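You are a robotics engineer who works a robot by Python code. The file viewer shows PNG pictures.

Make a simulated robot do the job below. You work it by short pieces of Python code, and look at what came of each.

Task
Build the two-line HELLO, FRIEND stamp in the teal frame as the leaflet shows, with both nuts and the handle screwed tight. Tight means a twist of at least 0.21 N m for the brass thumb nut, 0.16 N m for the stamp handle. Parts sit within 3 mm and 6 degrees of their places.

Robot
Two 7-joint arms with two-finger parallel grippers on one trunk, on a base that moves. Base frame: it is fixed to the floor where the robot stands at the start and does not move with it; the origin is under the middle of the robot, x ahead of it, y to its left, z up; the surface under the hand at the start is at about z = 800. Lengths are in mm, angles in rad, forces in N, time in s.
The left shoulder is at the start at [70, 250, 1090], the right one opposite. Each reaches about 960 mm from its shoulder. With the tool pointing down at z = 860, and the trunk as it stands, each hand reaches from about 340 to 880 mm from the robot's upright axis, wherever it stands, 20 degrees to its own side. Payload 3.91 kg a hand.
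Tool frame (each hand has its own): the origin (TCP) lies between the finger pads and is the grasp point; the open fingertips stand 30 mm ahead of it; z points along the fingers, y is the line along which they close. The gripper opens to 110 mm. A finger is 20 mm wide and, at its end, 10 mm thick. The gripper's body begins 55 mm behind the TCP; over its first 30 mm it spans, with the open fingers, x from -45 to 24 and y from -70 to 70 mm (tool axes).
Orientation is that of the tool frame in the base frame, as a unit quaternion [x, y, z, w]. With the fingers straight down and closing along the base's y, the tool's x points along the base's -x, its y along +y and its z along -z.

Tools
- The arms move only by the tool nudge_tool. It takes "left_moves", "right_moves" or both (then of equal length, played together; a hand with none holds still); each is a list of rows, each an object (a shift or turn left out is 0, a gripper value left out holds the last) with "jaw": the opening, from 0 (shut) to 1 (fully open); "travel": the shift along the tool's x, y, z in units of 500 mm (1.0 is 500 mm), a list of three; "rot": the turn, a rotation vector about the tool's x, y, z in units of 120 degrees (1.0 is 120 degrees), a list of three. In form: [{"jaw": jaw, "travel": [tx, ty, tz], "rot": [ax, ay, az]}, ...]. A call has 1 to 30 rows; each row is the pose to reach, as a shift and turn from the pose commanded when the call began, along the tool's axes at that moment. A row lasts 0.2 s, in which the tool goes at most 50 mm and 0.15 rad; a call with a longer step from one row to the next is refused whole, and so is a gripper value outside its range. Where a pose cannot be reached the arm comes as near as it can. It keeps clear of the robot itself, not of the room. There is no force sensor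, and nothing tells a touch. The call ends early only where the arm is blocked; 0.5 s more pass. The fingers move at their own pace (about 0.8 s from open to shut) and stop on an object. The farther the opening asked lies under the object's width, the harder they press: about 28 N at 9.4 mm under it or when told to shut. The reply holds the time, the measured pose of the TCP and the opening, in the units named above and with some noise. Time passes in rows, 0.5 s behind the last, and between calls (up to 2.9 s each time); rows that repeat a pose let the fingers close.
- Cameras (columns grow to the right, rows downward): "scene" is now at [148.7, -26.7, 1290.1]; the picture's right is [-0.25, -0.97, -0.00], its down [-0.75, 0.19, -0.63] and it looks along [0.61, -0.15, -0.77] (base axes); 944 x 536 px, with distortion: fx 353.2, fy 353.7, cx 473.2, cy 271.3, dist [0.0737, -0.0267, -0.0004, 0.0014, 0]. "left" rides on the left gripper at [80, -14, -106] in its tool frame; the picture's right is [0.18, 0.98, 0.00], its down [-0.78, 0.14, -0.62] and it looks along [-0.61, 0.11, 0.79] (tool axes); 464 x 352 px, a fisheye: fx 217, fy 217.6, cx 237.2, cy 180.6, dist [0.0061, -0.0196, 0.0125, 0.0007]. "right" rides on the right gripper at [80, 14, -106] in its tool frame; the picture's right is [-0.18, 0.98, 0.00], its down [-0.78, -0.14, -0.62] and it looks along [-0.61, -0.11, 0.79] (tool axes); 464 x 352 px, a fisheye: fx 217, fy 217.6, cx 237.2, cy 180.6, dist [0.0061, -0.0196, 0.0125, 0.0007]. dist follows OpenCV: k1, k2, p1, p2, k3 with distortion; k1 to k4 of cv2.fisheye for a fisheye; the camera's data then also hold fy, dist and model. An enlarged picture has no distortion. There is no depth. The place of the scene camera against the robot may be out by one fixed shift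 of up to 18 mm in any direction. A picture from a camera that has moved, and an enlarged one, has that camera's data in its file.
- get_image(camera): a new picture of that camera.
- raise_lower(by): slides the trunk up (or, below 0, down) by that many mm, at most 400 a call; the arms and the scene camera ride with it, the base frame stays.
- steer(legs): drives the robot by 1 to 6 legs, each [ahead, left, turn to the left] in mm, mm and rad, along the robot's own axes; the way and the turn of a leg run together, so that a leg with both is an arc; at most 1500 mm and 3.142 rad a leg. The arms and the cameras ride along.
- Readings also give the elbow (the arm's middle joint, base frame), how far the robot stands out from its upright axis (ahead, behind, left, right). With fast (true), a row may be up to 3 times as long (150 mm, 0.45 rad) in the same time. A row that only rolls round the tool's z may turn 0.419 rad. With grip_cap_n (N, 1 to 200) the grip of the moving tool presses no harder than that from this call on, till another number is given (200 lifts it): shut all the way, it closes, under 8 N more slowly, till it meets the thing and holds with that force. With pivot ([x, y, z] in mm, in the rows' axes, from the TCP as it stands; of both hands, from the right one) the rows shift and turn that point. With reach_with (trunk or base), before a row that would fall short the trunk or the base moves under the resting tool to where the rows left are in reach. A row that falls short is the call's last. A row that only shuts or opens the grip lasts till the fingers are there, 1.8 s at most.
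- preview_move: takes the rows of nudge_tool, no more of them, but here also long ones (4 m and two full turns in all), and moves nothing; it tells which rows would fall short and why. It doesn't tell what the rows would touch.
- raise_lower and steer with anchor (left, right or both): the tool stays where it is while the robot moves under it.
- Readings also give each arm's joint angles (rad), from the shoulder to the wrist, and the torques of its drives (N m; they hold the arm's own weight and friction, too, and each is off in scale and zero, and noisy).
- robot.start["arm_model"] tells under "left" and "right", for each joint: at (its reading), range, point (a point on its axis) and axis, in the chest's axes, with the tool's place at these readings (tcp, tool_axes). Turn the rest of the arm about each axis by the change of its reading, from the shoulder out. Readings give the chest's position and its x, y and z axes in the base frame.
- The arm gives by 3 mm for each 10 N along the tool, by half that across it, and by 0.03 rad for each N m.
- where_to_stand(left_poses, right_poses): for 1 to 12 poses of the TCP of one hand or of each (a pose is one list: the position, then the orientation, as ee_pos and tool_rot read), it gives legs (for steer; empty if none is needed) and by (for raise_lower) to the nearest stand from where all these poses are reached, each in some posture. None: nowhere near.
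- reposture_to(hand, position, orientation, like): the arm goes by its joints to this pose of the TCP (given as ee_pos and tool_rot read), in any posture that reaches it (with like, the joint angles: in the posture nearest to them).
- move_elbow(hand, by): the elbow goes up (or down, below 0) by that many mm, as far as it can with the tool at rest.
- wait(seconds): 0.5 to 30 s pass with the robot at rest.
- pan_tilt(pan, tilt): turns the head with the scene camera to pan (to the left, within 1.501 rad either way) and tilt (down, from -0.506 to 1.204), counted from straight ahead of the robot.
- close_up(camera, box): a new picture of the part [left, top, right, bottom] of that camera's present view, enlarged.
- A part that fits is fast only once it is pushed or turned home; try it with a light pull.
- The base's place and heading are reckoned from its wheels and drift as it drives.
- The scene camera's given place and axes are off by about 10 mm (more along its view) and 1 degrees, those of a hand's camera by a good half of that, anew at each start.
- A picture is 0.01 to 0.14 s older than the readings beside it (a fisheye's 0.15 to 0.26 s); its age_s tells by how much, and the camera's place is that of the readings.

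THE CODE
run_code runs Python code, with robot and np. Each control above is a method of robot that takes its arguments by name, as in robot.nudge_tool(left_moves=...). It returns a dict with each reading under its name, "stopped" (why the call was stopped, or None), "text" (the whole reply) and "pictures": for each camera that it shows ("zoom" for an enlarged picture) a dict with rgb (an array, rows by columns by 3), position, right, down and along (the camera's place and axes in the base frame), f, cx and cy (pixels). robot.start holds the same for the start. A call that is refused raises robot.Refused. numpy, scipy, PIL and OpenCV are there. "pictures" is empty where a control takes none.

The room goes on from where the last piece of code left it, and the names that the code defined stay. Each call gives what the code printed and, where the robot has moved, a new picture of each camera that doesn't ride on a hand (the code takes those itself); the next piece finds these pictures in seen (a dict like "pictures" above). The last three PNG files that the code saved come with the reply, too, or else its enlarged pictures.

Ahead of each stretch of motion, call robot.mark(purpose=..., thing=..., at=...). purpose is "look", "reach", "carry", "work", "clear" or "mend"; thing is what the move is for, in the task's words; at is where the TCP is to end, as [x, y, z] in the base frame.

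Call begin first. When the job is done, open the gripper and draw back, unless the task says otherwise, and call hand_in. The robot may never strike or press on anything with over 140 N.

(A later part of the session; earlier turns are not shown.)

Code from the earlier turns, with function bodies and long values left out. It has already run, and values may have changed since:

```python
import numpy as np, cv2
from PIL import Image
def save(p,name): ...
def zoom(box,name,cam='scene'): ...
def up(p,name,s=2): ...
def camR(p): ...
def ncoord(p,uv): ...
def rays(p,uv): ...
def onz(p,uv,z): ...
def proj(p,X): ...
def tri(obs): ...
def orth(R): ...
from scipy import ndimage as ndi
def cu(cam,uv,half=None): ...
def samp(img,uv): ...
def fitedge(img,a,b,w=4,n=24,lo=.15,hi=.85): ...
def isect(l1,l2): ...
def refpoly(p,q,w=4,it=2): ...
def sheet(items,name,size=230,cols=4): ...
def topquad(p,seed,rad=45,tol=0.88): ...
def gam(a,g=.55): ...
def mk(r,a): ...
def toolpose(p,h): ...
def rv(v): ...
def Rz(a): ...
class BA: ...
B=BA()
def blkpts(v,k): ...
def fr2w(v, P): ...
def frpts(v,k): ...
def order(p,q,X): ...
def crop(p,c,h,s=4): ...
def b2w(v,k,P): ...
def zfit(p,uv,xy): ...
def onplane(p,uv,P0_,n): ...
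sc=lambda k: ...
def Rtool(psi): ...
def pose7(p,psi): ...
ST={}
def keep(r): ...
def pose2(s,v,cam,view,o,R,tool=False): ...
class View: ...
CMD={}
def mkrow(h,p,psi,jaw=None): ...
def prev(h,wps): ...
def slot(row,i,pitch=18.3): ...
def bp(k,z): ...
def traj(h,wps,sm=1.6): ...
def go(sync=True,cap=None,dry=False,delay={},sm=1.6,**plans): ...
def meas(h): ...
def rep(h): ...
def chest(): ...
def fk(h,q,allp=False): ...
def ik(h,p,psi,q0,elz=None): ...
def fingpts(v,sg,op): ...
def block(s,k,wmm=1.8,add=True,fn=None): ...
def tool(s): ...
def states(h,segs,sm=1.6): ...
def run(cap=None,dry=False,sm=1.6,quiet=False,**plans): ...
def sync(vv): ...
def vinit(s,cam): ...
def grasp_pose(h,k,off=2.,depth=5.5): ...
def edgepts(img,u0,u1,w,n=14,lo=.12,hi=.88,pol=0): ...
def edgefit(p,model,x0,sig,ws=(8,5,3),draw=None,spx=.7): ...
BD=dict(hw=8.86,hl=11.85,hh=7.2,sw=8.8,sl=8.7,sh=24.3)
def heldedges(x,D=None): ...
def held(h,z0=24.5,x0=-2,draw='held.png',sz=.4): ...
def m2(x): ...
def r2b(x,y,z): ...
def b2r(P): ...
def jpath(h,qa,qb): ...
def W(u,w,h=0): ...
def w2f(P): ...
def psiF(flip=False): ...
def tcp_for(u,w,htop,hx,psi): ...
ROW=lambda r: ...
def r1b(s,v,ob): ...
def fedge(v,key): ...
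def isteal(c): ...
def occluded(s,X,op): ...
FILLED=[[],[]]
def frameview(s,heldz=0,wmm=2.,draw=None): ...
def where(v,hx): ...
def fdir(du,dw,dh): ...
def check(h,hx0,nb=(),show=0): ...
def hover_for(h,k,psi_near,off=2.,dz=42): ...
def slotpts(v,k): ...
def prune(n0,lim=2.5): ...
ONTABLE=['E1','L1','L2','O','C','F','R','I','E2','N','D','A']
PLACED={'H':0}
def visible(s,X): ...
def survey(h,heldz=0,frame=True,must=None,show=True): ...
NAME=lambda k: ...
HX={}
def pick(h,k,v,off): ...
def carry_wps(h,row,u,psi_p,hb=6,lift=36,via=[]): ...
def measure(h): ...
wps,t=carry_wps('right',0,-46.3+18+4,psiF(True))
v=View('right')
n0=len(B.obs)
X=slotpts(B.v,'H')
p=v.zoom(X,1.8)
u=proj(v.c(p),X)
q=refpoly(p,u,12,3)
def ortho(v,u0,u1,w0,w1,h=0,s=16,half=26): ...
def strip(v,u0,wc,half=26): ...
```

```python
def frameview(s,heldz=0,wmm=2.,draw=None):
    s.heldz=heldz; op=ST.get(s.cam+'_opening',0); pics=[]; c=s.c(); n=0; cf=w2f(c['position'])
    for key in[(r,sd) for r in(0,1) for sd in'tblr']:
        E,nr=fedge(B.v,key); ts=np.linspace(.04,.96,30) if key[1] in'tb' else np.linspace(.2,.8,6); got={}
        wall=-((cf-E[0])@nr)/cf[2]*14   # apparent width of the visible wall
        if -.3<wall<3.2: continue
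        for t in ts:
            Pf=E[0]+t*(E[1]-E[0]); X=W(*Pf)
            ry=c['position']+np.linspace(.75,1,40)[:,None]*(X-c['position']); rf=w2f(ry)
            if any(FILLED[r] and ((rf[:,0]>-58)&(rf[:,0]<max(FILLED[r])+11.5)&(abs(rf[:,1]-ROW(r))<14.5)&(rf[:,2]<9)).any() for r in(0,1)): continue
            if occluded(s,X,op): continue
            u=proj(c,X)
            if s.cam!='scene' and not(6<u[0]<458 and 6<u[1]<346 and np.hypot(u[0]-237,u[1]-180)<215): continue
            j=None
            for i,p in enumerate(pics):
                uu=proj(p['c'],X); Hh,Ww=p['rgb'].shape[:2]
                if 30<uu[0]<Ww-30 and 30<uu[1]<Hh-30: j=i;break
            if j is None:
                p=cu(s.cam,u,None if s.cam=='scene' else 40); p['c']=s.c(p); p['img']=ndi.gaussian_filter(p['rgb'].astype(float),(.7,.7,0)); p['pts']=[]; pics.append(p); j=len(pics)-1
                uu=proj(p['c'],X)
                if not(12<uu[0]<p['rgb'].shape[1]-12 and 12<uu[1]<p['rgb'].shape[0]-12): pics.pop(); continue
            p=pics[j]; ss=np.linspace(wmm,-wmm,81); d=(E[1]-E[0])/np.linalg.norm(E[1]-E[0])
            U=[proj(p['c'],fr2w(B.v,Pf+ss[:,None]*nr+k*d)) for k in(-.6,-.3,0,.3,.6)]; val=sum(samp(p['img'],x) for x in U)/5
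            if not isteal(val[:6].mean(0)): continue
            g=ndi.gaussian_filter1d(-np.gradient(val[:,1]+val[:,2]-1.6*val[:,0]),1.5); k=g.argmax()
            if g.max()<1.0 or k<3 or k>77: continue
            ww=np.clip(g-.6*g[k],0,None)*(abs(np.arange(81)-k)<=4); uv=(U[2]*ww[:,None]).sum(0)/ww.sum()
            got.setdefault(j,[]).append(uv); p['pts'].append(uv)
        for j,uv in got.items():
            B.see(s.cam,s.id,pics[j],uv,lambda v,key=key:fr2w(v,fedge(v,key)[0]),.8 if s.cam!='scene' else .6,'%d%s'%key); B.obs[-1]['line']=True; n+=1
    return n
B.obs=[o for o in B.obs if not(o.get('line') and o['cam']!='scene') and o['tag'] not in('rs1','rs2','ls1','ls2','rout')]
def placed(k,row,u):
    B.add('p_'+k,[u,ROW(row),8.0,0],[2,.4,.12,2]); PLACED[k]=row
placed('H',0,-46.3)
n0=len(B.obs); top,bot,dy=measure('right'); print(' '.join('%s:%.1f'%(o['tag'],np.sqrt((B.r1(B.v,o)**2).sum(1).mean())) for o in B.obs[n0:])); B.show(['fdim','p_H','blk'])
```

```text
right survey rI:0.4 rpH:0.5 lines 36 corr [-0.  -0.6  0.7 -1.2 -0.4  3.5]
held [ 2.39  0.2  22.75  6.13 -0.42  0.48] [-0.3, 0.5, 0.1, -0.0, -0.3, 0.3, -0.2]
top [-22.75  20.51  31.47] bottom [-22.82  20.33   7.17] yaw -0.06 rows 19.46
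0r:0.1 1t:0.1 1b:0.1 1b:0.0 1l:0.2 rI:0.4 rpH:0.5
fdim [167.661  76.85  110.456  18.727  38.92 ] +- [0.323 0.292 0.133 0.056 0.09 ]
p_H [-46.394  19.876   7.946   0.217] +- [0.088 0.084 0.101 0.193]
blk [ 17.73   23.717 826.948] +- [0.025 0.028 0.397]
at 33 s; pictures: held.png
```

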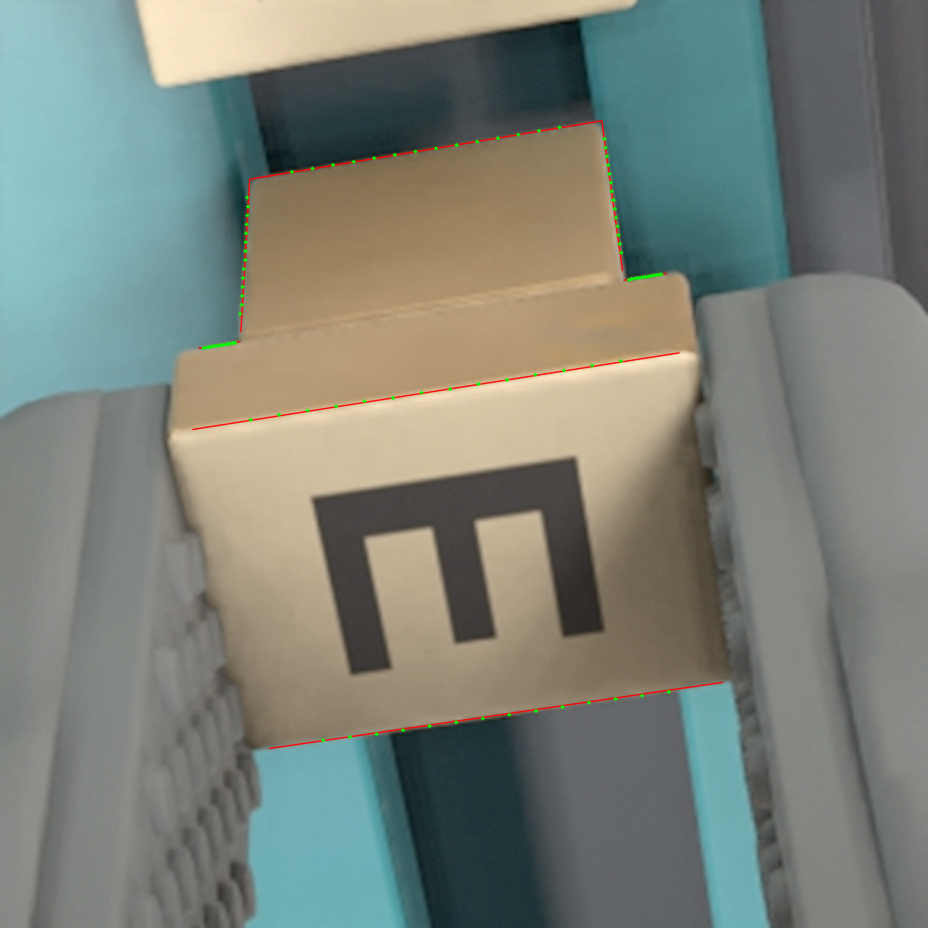

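```python
def insert_wps(h,row,top,bot,dy,ufin,uin=None,hfin=8.2):
    c=CMD[h]['p']; psi=CMD[h]['psi']-dy; dw=ROW(row)-bot[1]; du=0 if uin is None else uin-bot[0]
    a0=c+fdir(du,dw,min(0,4.5-bot[2])); a=c+fdir(du,dw,9.6-top[2]); b=c+fdir(ufin-top[0],ROW(row)-(bot[1]+top[1])/2,hfin-top[2])
    return [(a0,psi,None,max(2.5,np.linalg.norm(a0-c)/1.3)),(a,None,None,7),(b,None,None,3)],b
UF=[-46.3+18.1*i for i in range(6)]
wps,b=insert_wps('right',0,top,bot,dy,UF[1],UF[1]+2.5)
robot.mark(purpose='carry',thing='letter E',at=list(b))
run(right=[wps],sm=1.0); top,bot,dy=measure('right')
```

```text
right t 34.4 pos [ 406.5 -384.1  858. ] err [ 0.7 -2.1  0.1] rot err mrad [-2. -4. -3.] open 23.0 q [2.114, 0.295, -2.314, 1.993, 1.906, -0.887, 2.955]
right survey rI:0.5 lines 22 corr [-0.4 -1.1  0.6  0.7  0.5  1. ]
held [ 2.28  0.38 22.7   6.87  5.3  -0.38] [0.1, 1.0, -0.3, -0.6, 0.8, -0.6, -0.1]
top [-27.8   20.16   8.  ] bottom [-27.94  20.01 -16.3 ] yaw -0.12 rows 19.47
at 34 s; pictures: scene, held.png
```

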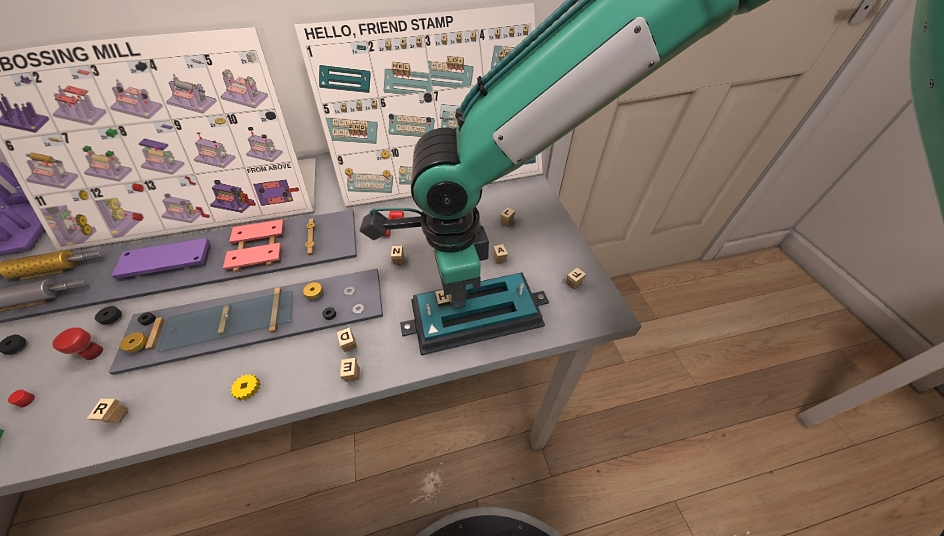

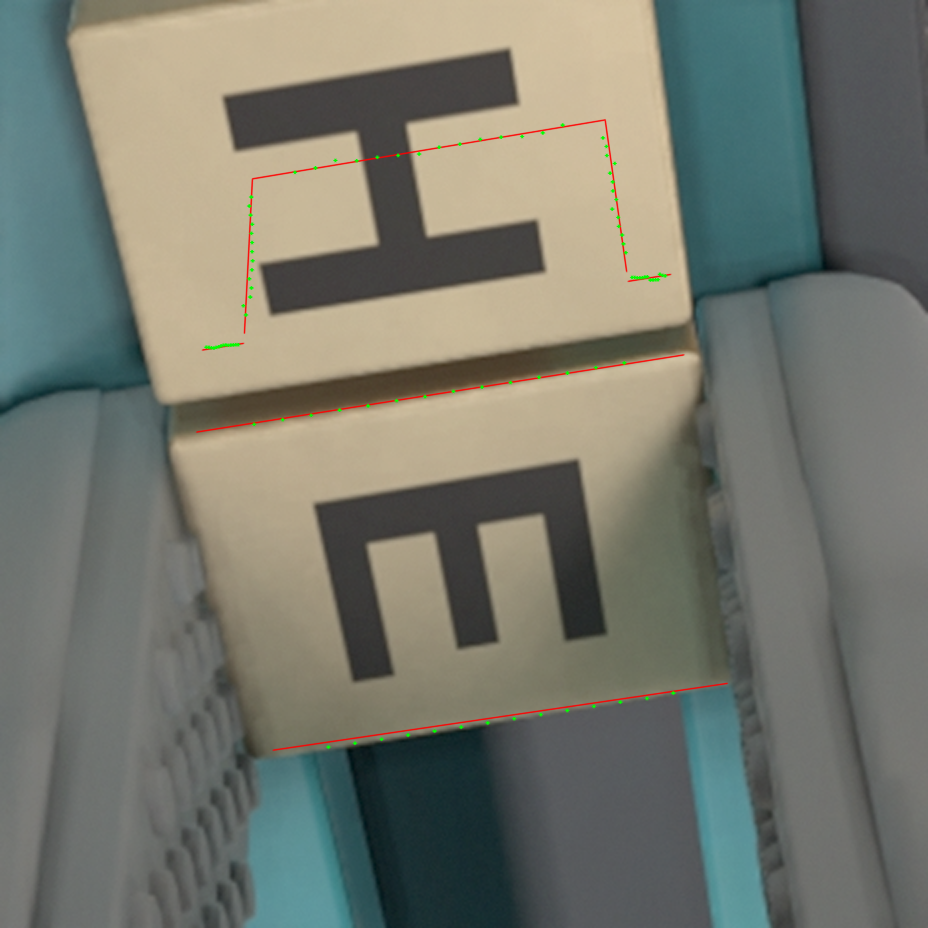

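```python
def leave_wps(h,k,psi_near,off,lift=45,jaw=38,dz=42):
    c=CMD[h]['p']; hv,psi=hover_for(h,k,psi_near,off,dz)
    return [(c+[0,0,lift],None,None,30),([hv[0],hv[1],max(hv[2]+10,c[2]+lift)],psi,jaw,47),(hv,psi,jaw,25)],hv
def release(h,k,row,u):
    robot.mark(purpose='clear',thing=NAME(k),at=list(CMD[h]['p'])); run(**{h:[('jaw',30.5)]}); FILLED[row].append(u); placed(k,row,u)
wps,hv=leave_wps('right','L1',112,2.2)
robot.mark(purpose='reach',thing='letter L',at=list(hv-[0,0,42]))
run(right=[('jaw',30.5),wps]); FILLED[0].append(-27.7); placed('E1',0,-27.7)
vs=survey('scene'); v=survey('right',frame=False,must='L1'); vl=survey('left',frame=False,must='L2'); B.show(['p_H','p_E1'])
def pick2(D,depth=5.5):
    pl={}
    for h,(k,v,off) in D.items():
        sync(v); g,psi=grasp_pose(h,k,off,depth); robot.mark(purpose='reach',thing=NAME(k),at=list(g))
        pl[h]=states(h,[[(g+[0,0,14],psi,34,25),(g,psi,34,12)]])
    n=max(len(s) for s in pl.values())+1
    run(**{h:[('rows',s+[s[-1]]*(n-len(s))),('jaw',0)] for h,s in pl.items()})
    for h,(k,v,off) in D.items():
        assert 21.5<ST[h+'_opening']<24.5
        ONTABLE.remove(k); HX[h],p=held(h,30-depth,-off,sz=.6,draw='held_%s.png'%h)
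pick2({'left':('L2',vl,2.2),'right':('L1',v,2.2)},5.2)
```

```text
right t 39.2 pos [ 531.  -556.8  892.4] err [ 1.5 -1.7 -0.8] rot err mrad [-4.  1.  0.] open 38.3 q [1.89, 0.597, -2.065, 1.555, 1.847, -1.276, 0.218]
scene survey sL1:0.2 sO:0.1 sF:0.5 sR:0.2 sI:0.3 sE2:0.4 sN:0.2 sD:0.3 sA:0.2 spH:0.4 spE1:0.1 lines 116 corr [0.9 0.5 0.6 0.  1.3 0.8]
right survey rL1:0.3 rI:0.2 rA:0.5 lines 0 corr [-0.5 -0.2 -0.3  0.2  0.2  0.5]
left survey lL2:0.4 lC:0.2 lines 0 corr [-0.2 -0.2 -0.1 -0.2  0.3 -0.2]
p_H [-46.375  19.828   7.881   0.223] +- [0.077 0.075 0.094 0.18 ]
p_E1 [-27.946  19.174   7.981   0.224] +- [0.126 0.152 0.118 0.435]
sync left [-1.72 -0.37  4.07] -0.14 tilt [-4.6  1.9]
sync right [ 0.98 -0.44 -0.15] -0.04 tilt [-3.  -4.7]
left t 41.0 pos [528.2 355.9 850.2] err [ 0.8  1.5 -1.4] rot err mrad [0. 8. 3.] open 22.6 q [1.529, 1.656, -1.658, 1.635, -1.576, 1.447, -2.519]
right t 41.0 pos [ 528.2 -555.2  852.8] err [-1.3 -0.1  1.2] rot err mrad [ 2. -2. -3.] open 23.0 q [1.838, 0.588, -2.098, 1.555, 1.813, -1.203, 0.23]
held [ -2.78  -0.26  24.68 -11.79   1.52   1.78] [0.7, -0.3, -0.1, 0.1, -0.3, 0.1, 0.1]
held [-2.27  0.48 23.63  0.42 -4.86  7.65] [-0.1, 0.1, 0.1, 0.0, -0.9, 0.3, 0.0]
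at 41 s; pictures: scene, held_left.png, held_right.png
```

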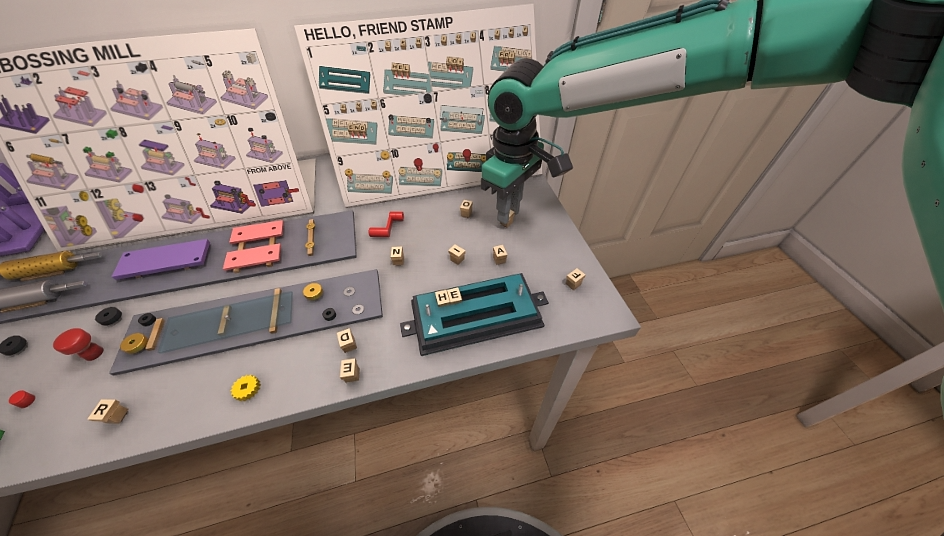

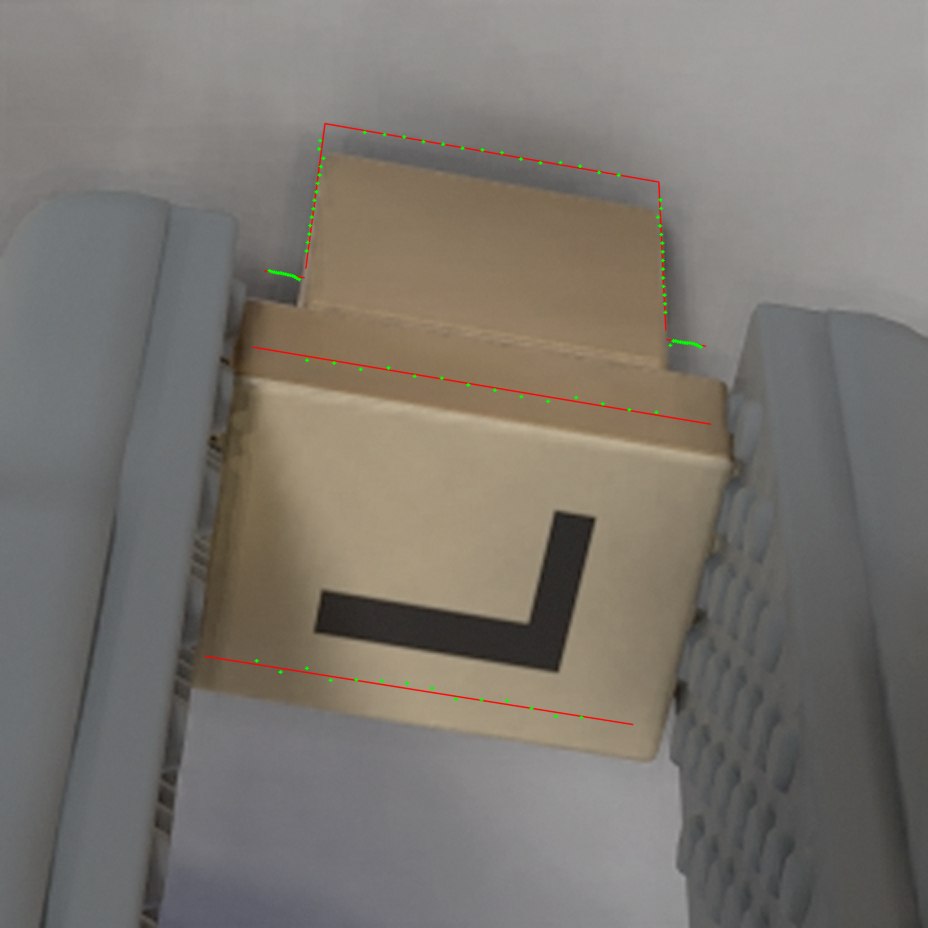

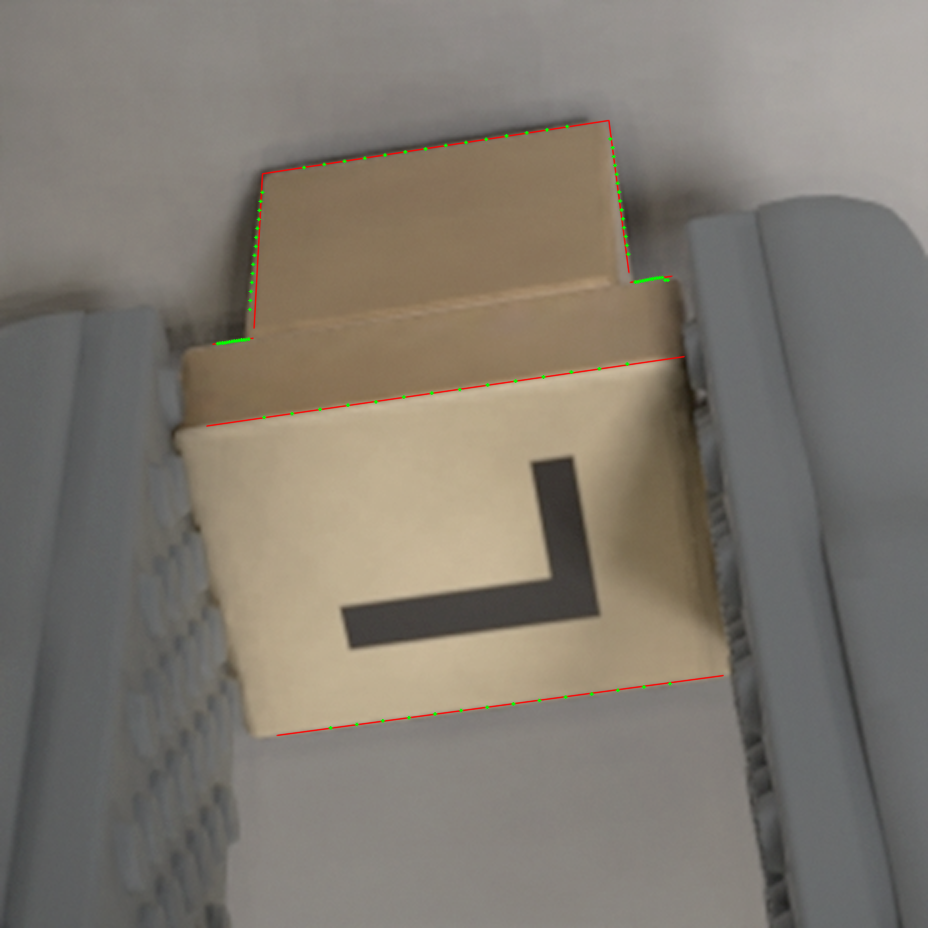

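```python
def edgescore(img,p,E):
    s=0
    for e in E:
        u=proj(p,np.array(e)); d=(u[1]-u[0])/np.linalg.norm(u[1]-u[0]); nr=np.array([-d[1],d[0]]); b=u[0]+np.linspace(.15,.85,10)[:,None]*(u[1]-u[0])
        s+=np.sqrt(np.linalg.norm((samp(img,b+2*nr)-samp(img,b-2*nr)).mean(0)))
    return s
def held(h,z0=24.5,x0=-2,draw='held.png',sz=.4,search=4.):
    full=robot.get_image(camera=h)['pictures'][h]; u=proj(B.cal(full,h,tool=True),np.array([x0,0,30.])); p=B.cal(cu(h,u,30),h,tool=True)
    img=ndi.gaussian_filter(p['rgb'].astype(float),(1,1,0)); y0=.2 if h=='right' else -.1
    xs=np.arange(x0-search,x0+search,.1); x0=xs[np.argmax([edgescore(img,p,heldedges(np.array([x,y0,z0,0,0,0]))) for x in xs])]
    x,res=edgefit(p,heldedges,[x0,y0,z0,0,0,0],[1.5,.4,sz,15,25,15],(7,5,3),draw); print('held',x.round(2),res); return x,p
def heldz(h):
    t,R=toolpose(robot.get_image(camera=h)['pictures'][h],h); return (t[2]+ST[h+'_ee_pos'][2])/2-B.v['blk'][2]
print(heldz('left'),heldz('right'))
HX['left'],p=held('left',heldz('left'),-3,'held_left.png')
wps,t=carry_wps('right',0,UF[2]+4,psiF())
robot.mark(purpose='carry',thing='letter L',at=list(t-[0,0,22]))
run(right=[wps]); top,bot,dy=measure('right')
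```

```text
23.416802537534522 25.45647536689603
held [ -3.2   -0.2   22.49 -13.17  -3.57   5.85] [-0.3, 0.6, 0.0, 0.2, -0.9, 0.5, -0.1]
right t 43.9 pos [ 402.2 -406.2  880. ] err [ 0.4 -1.5 -1.2] rot err mrad [-4. -1. -4.] open 23.0 q [1.895, 0.518, -1.998, 2.023, 1.716, -1.22, -0.155]
right survey rI:0.4 rA:0.3 lines 62 corr [-0.1 -0.5 -0.7 -1.3  0.4 -0.1]
held [-2.22  0.66 23.54  3.   -2.29  6.11] [-0.3, 0.4, 0.5, 0.1, -1.0, 0.4, -0.1]
top [-4.98 19.37 28.74] bottom [-4.88 19.48  4.44] yaw -0.04 rows 19.46
at 44 s; pictures: scene, held_left.png, held.png
```

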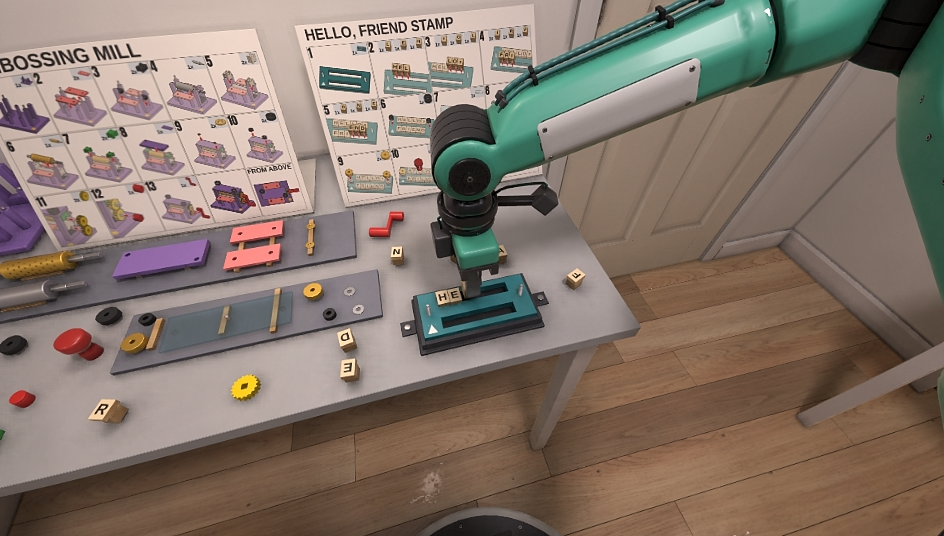

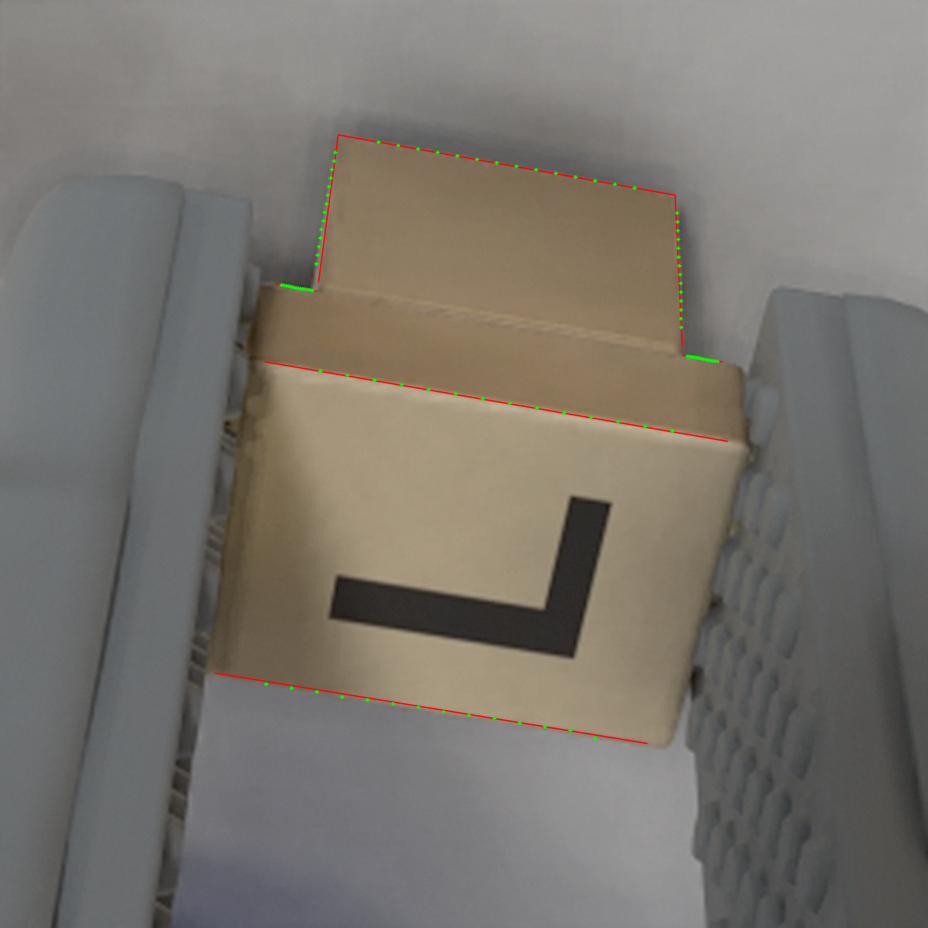

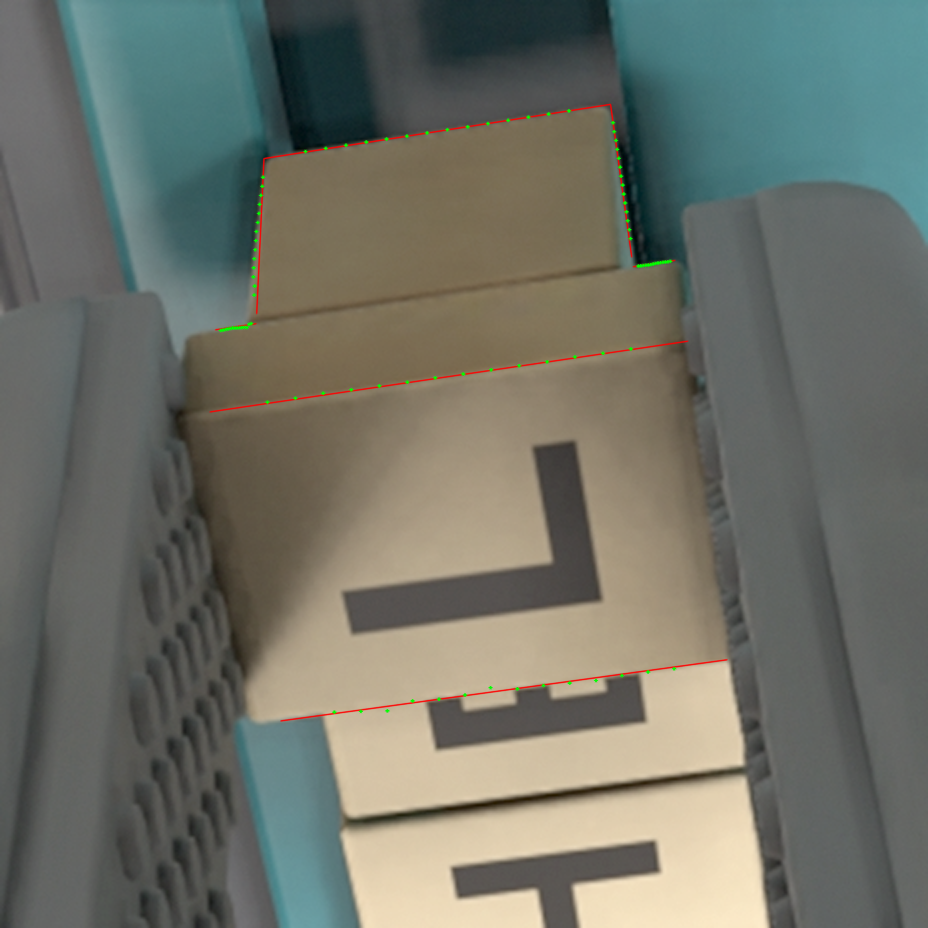

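```python
Y0={'right':.2,'left':-.05}
def held(h,z0=24.5,x0=-2,draw='held.png',sz=.2,search=4.):
    full=robot.get_image(camera=h)['pictures'][h]; u=proj(B.cal(full,h,tool=True),np.array([x0,0,30.])); p=B.cal(cu(h,u,30),h,tool=True)
    img=ndi.gaussian_filter(p['rgb'].astype(float),(1,1,0)); y0=Y0[h]
    xs=np.arange(x0-search,x0+search,.1); x0=xs[np.argmax([edgescore(img,p,heldedges(np.array([x,y0,z0,0,0,0]))) for x in xs])]
    m=lambda x:heldedges(x[:6],dict(BD,sl=x[6],hw=x[7],sw=x[7]))
    x,res=edgefit(p,m,[x0,y0,z0,0,0,0,8.95,8.85],[1.5,.4,sz,15,25,15,.3,.1],(7,5,3),draw); print('held',x.round(2),res); x=x[:6].copy(); x[1]=(x[1]+y0)/2; return x,p
def measure(h):
    v=survey(h,52); HX[h],p=held(h,HX[h][2],HX[h][0],sz=.05,search=.6); return where(v,HX[h])
HX['right'],p=held('right',24.8,-3); top,bot,dy=measure('right')
HX['left'],p=held('left',23.6,-3,None)
wps,b=insert_wps('right',0,top,bot,dy,UF[2],UF[2]+3)
robot.mark(purpose='carry',thing='letter L',at=list(b))
run(right=[wps],sm=1.0)
def seat(h):
    v=survey(h,52,show=False); r=where(v,HX[h]); save(cu(h,proj(B.cal(v.p,h,tool=True),np.array([0,0,30.])),45),'seat.png'); return r
top,bot,dy=seat('right')
```

```text
held [-3.04  0.45 24.76 -1.97  0.27  1.4   9.1   8.95] [-0.3, 0.2, 0.3, 0.1, 0.0, 0.1, -0.2]
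right survey rI:0.4 rA:0.3 lines 62 corr [-0.1 -0.5 -0.6 -0.6  0.6  0.2]
held [-3.04  0.45 24.76 -2.19  0.52  1.59  9.1   8.96] [-0.3, 0.3, 0.3, 0.1, 0.0, 0.1, -0.2]
top [-5.79 19.69 27.55] bottom [-5.64 19.67  3.25] yaw 0.24 rows 19.46
held [ -3.93  -0.24  23.56 -14.66  -1.44   5.56   9.06   8.97] [-0.1, 0.3, 0.0, 0.2, -0.0, 0.0, -0.1]
right t 45.3 pos [ 403.  -401.4  861.3] err [ 0.3 -0.9 -0.5] rot err mrad [-4. -1.  0.] open 23.0 q [1.878, 0.496, -2.026, 2.014, 1.691, -1.187, -0.14]
top [-10.74  19.44   8.68] bottom [-10.58  19.42 -15.62] yaw 0.2 rows 19.46
at 45 s; pictures: scene, held.png, seat.png
```

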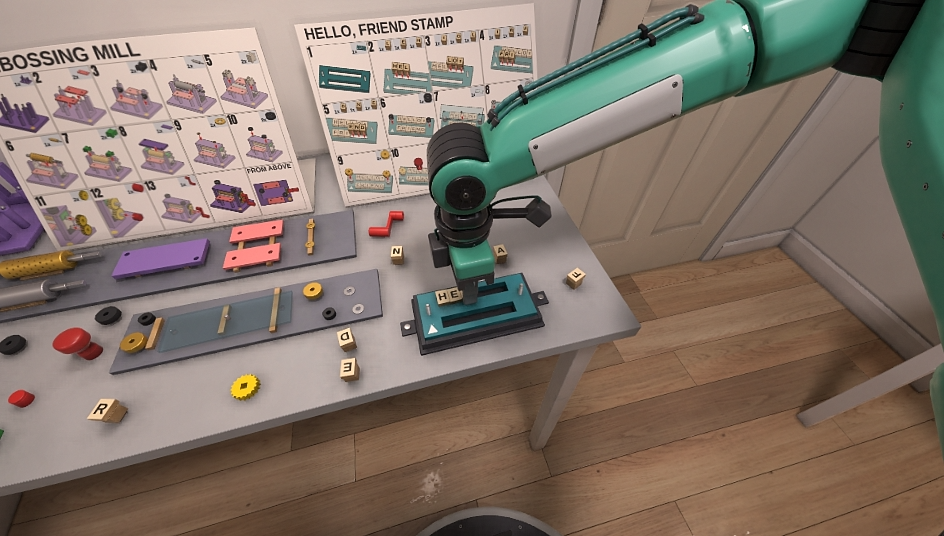

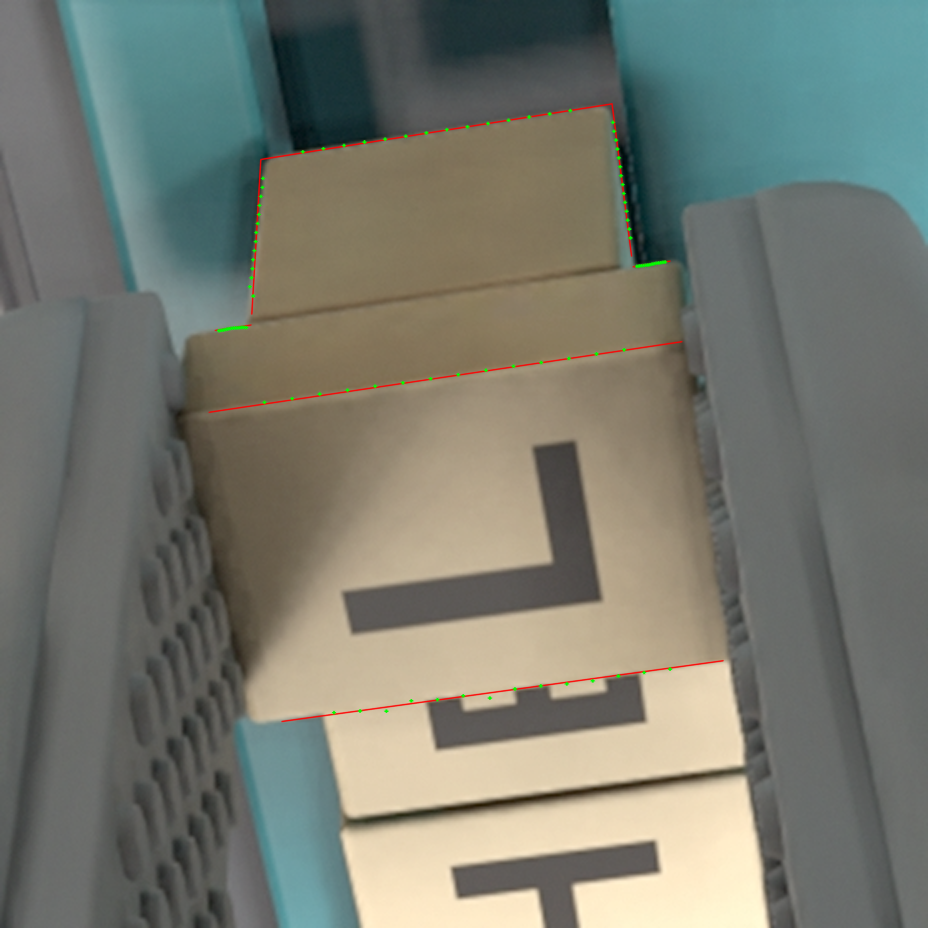

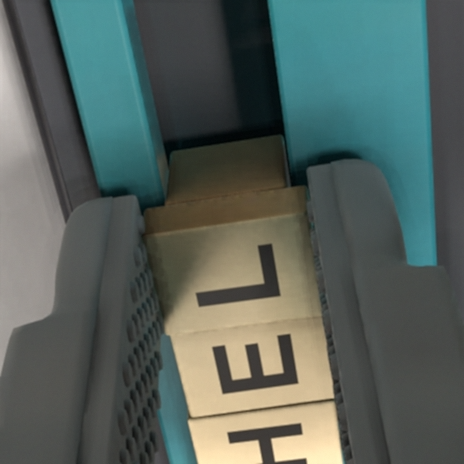

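```python
def carry_wps(h,row,u,psi_p,hb=6,lift=36,via=[],zup=32):
    hx=HX[h]; psi=psi_p+np.degrees(hx[5]/1000); t=tcp_for(u,ROW(row),24.3+hb,hx,psi); c=CMD[h]['p']; zc=max(c[2]+lift,t[2]+zup)
    return [([c[0],c[1],zc],None,None,30)]+via+[([t[0],t[1],zc],psi,None,47),(t,psi,None,18)],t
c=CMD['right']['p']
wl,t=carry_wps('left',0,UF[3]+4,psiF())
plan=dict(right=[('jaw',30.5),[(c+[0,0,45],None,None,30),(r2b(610,-370,905),134,38,47)]],left=[('hold',1),wl])
run(dry=True,**plan)
robot.mark(purpose='carry',thing='letter L',at=list(t-[0,0,22]))
run(**plan); FILLED[0].append(-10.4); placed('L1',0,-10.4)
top,bot,dy=measure('left'); up(robot.get_image(camera='left')['pictures']['left'],'hl.png')
```

```text
23 rows every row is in reach
right t 51.1 pos [ 450.2 -710.1  906.3] err [-1.3 -1.7  1.3] rot err mrad [ 1. -4. -8.] open 37.9 q [1.977, 0.958, -2.114, 1.67, 1.78, -1.344, -0.38]
left t 51.1 pos [ 399.2 -420.8  879.8] err [ 3.   2.7 -1.6] rot err mrad [ 3. -0.  1.] open 22.6 q [1.539, 0.091, -1.58, 1.677, -1.606, 1.562, 0.021]
left survey lI:0.4 lA:0.2 lines 49 corr [ 1.1 -0.1 -0.8 -0.1  0.   0.2]
held [ -4.05  -0.2   23.56 -13.22   2.27   1.22   9.08   8.97] [-0.4, 0.4, 0.3, 0.2, -0.0, 0.0, -0.2]
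top [ 8.83 21.66 28.76] bottom [ 8.87 21.28  4.47] yaw 0.41 rows 19.43
at 51 s; pictures: scene, held.png, hl.png
```

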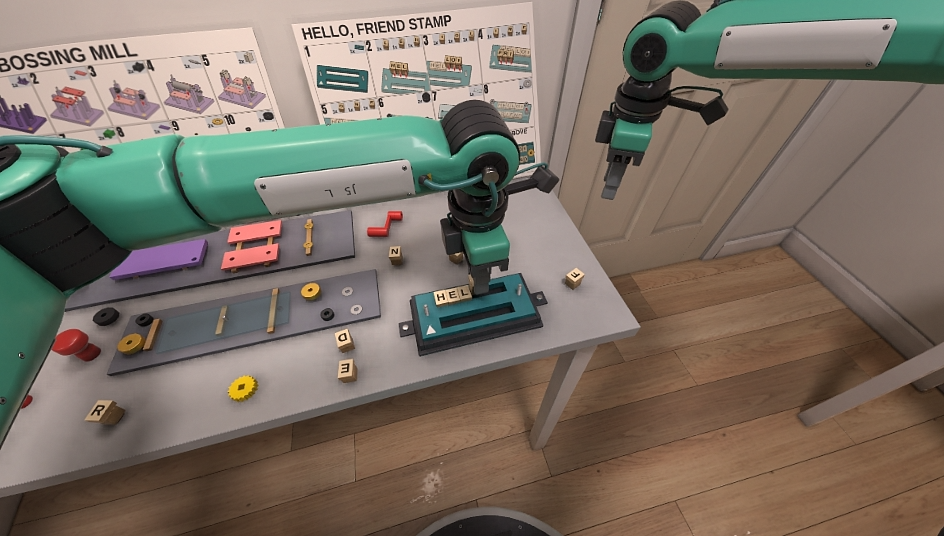

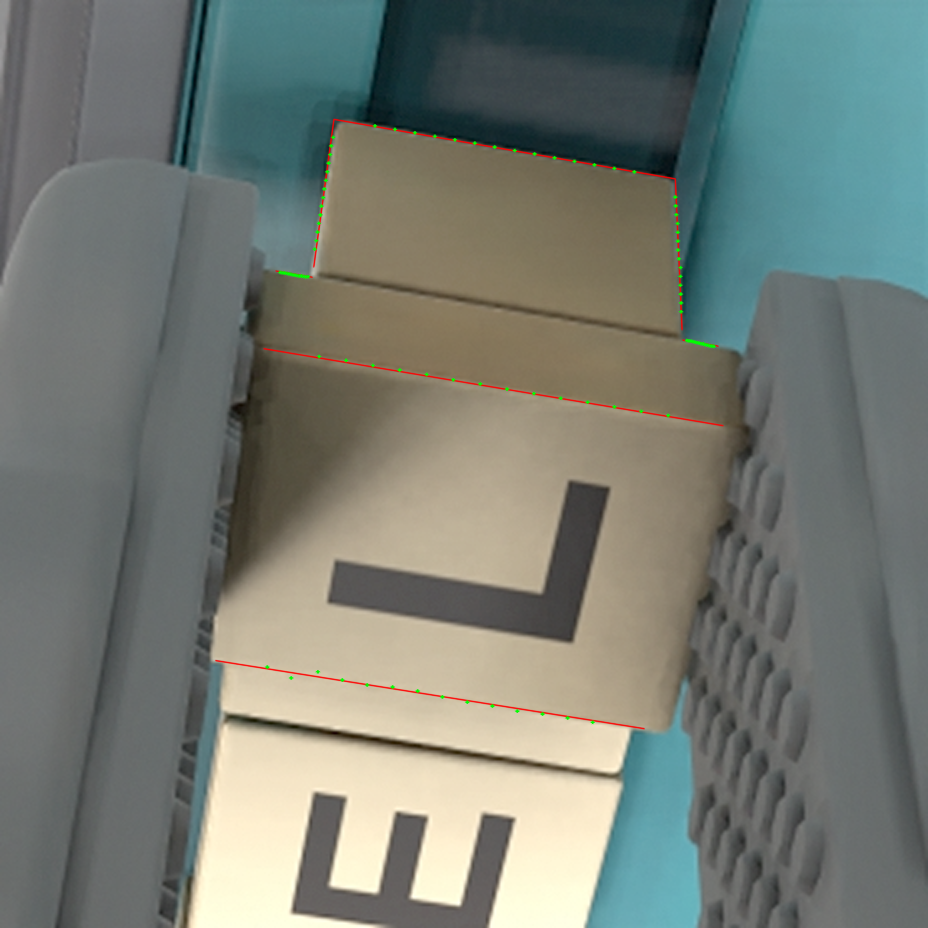

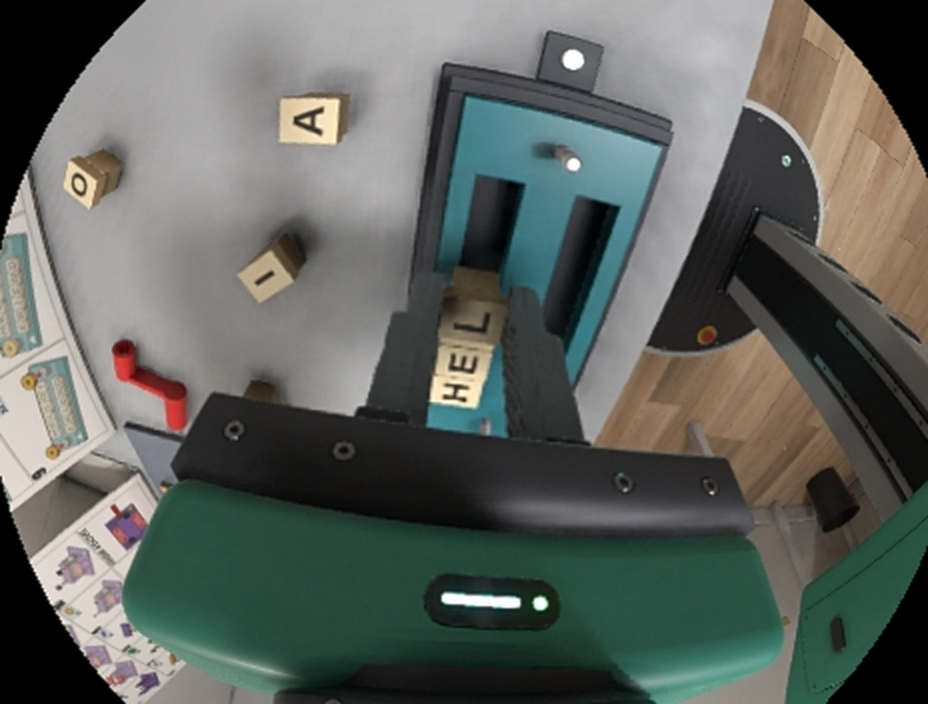

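```python
def centre(h,row,top,bot,dy,u,hb=1.8):
    run(**{h:[[(CMD[h]['p']+fdir(u-bot[0],ROW(row)-bot[1],hb-bot[2]),CMD[h]['psi']-dy,None,3)]]},sm=1.0,quiet=True); return measure(h)
top,bot,dy=centre('left',0,top,bot,dy,UF[3]+2)
if abs(bot[1]-ROW(0))<.5 and bot[0]>UF[3]+.8:
    wps,b=insert_wps('left',0,top,bot,dy,UF[3]); run(left=[wps],sm=1.0); top,bot,dy=seat('left')
```

```text
drop ['lI']
left survey lA:0.2 lines 34 corr [0.7 1.6 1.7 0.8 0.4 1.7]
held [ -4.09  -0.22  23.55 -13.85   0.71   1.76   9.07   9.02] [-0.1, 0.1, 0.4, -0.0, -0.0, 0.0, -0.1]
top [ 8.73 19.8  25.95] bottom [ 8.78 19.43  1.65] yaw 0.36 rows 19.42
at 52 s; pictures: scene, held.png
```

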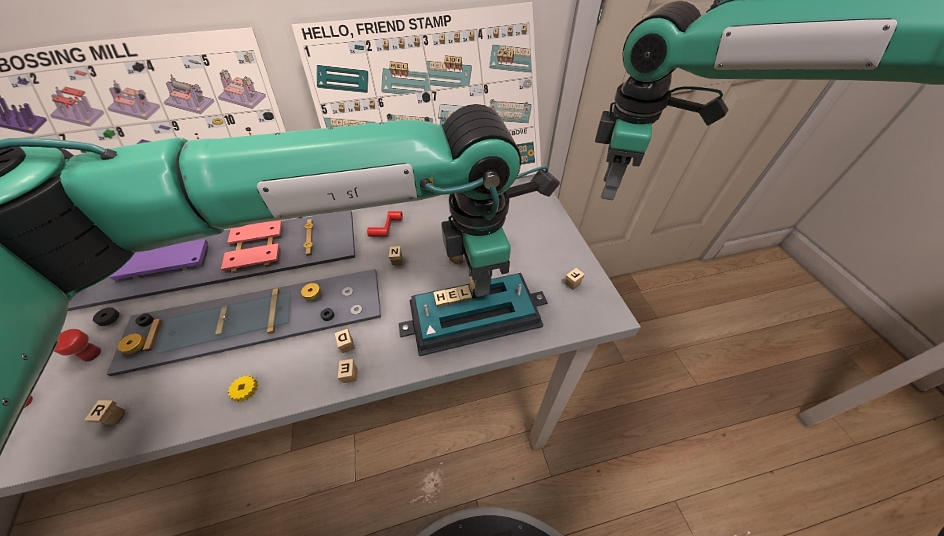

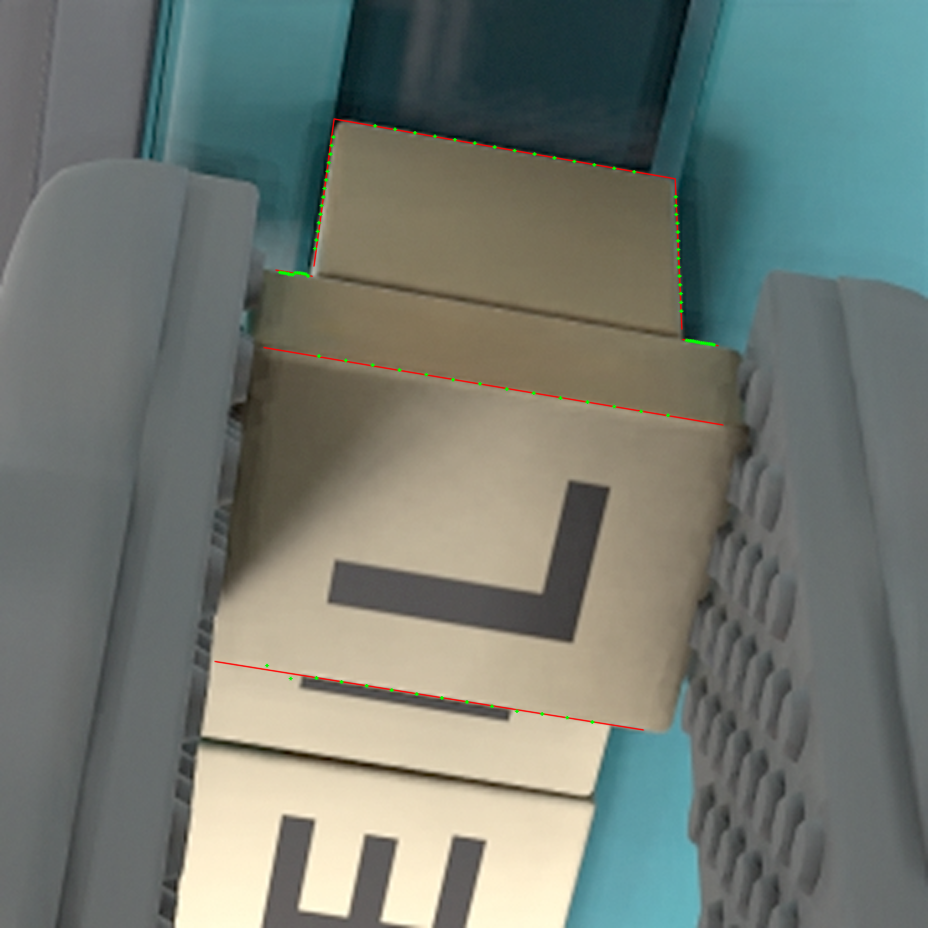

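```python
wps,b=insert_wps('left',0,top,bot,dy,UF[3]-.5,bot[0]+.8); run(left=[wps],sm=1.0); top,bot,dy=seat('left')
```

```text
left t 53.1 pos [ 396.8 -420.9  858.7] err [ 2.5  2.  -2.3] rot err mrad [3. 2. 9.] open 22.6 q [1.511, 0.087, -1.606, 1.674, -1.635, 1.538, 0.014]
top [ 9.96 19.86  9.9 ] bottom [ 10.    19.44 -14.4 ] yaw -0.23 rows 19.42
at 53 s; pictures: scene, seat.png
```

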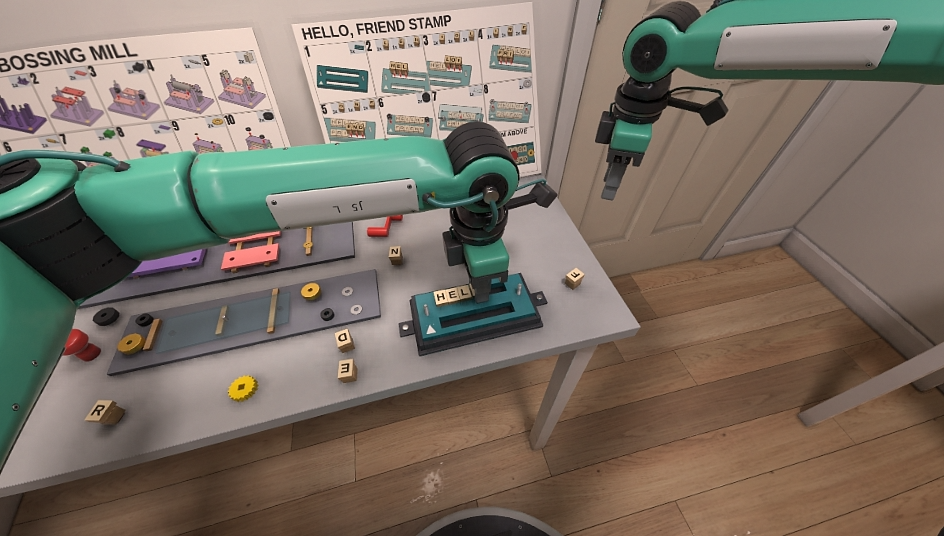

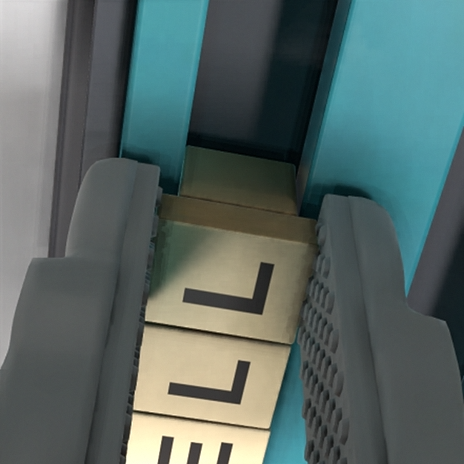

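```python
c=CMD['left']['p']+fdir(-1.2,0,-.8)
robot.mark(purpose='carry',thing='letter L',at=list(c))
run(left=[[(c,None,None,3)],('jaw',30.5)],sm=1.0,quiet=True); FILLED[0].append(8.2); placed('L2',0,8.2)
wl,hl_=leave_wps('left','C',369.5,2.2,lift=50)
hv,psi=hover_for('right','O',134,2.2)
plan=dict(left=[wl],right=[('hold',8),[(hv+[0,0,10],psi,None,35),(hv,psi,None,20)]])
run(dry=True,**plan)
robot.mark(purpose='reach',thing='letter O (left hand: comma)',at=list(hv-[0,0,42]))
run(**plan)
for k,u in(('E1',-28.2),('L1',-10.3)):
    B.obs=[o for o in B.obs if o['tag'][1:]!='p'+k]; placed(k,0,u)
vs=survey('scene'); v=survey('right',frame=False,must='O'); vl=survey('left',frame=False,must='C'); B.show(['p_'+k for k in PLACED])
save(vs.zoom(np.array([W(-70,30,0),W(70,-20,0)]),1.1),'z.png'); up(vl.p,'hl.png')
```

```text
29 rows every row is in reach
left t 61.3 pos [536.5 311.6 893. ] err [ 1.5  1.5 -0.3] rot err mrad [4. 2. 4.] open 37.7 q [1.452, 1.621, -1.473, 1.712, -1.574, 1.55, 2.072]
right t 61.3 pos [ 591.5 -502.8  892.3] err [ 1.5 -2.5 -1. ] rot err mrad [-1. -3. -8.] open 37.9 q [1.822, 0.408, -2.012, 1.335, 1.881, -1.3, -0.173]
scene survey sO:0.1 sF:0.3 sR:0.1 sI:0.2 sE2:0.3 sN:0.1 sD:0.3 sA:0.1 spH:0.3 spE1:0.2 spL1:0.4 spL2:0.4 lines 96 corr [ 0.7  0.4  0.4 -0.   0.9  0.8]
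right survey rO:0.2 rI:0.4 rN:0.4 lines 0 corr [-0.1  1.4 -0.6 -0.8  0.2  1.5]
left survey lC:0.3 lines 0 corr [ 0.3  0.   0.3  0.  -0.1 -0. ]
p_H [-46.346  19.837   7.844   0.212] +- [0.064 0.068 0.089 0.168]
p_E1 [-28.343  19.21    7.984   0.257] +- [0.122 0.152 0.118 0.439]
p_L1 [-10.406  19.466   8.008  -0.132] +- [0.127 0.156 0.118 0.461]
p_L2 [ 7.733 19.634  8.018  0.139] +- [0.128 0.156 0.118 0.461]
at 61 s; pictures: scene, z.png, hl.png
```

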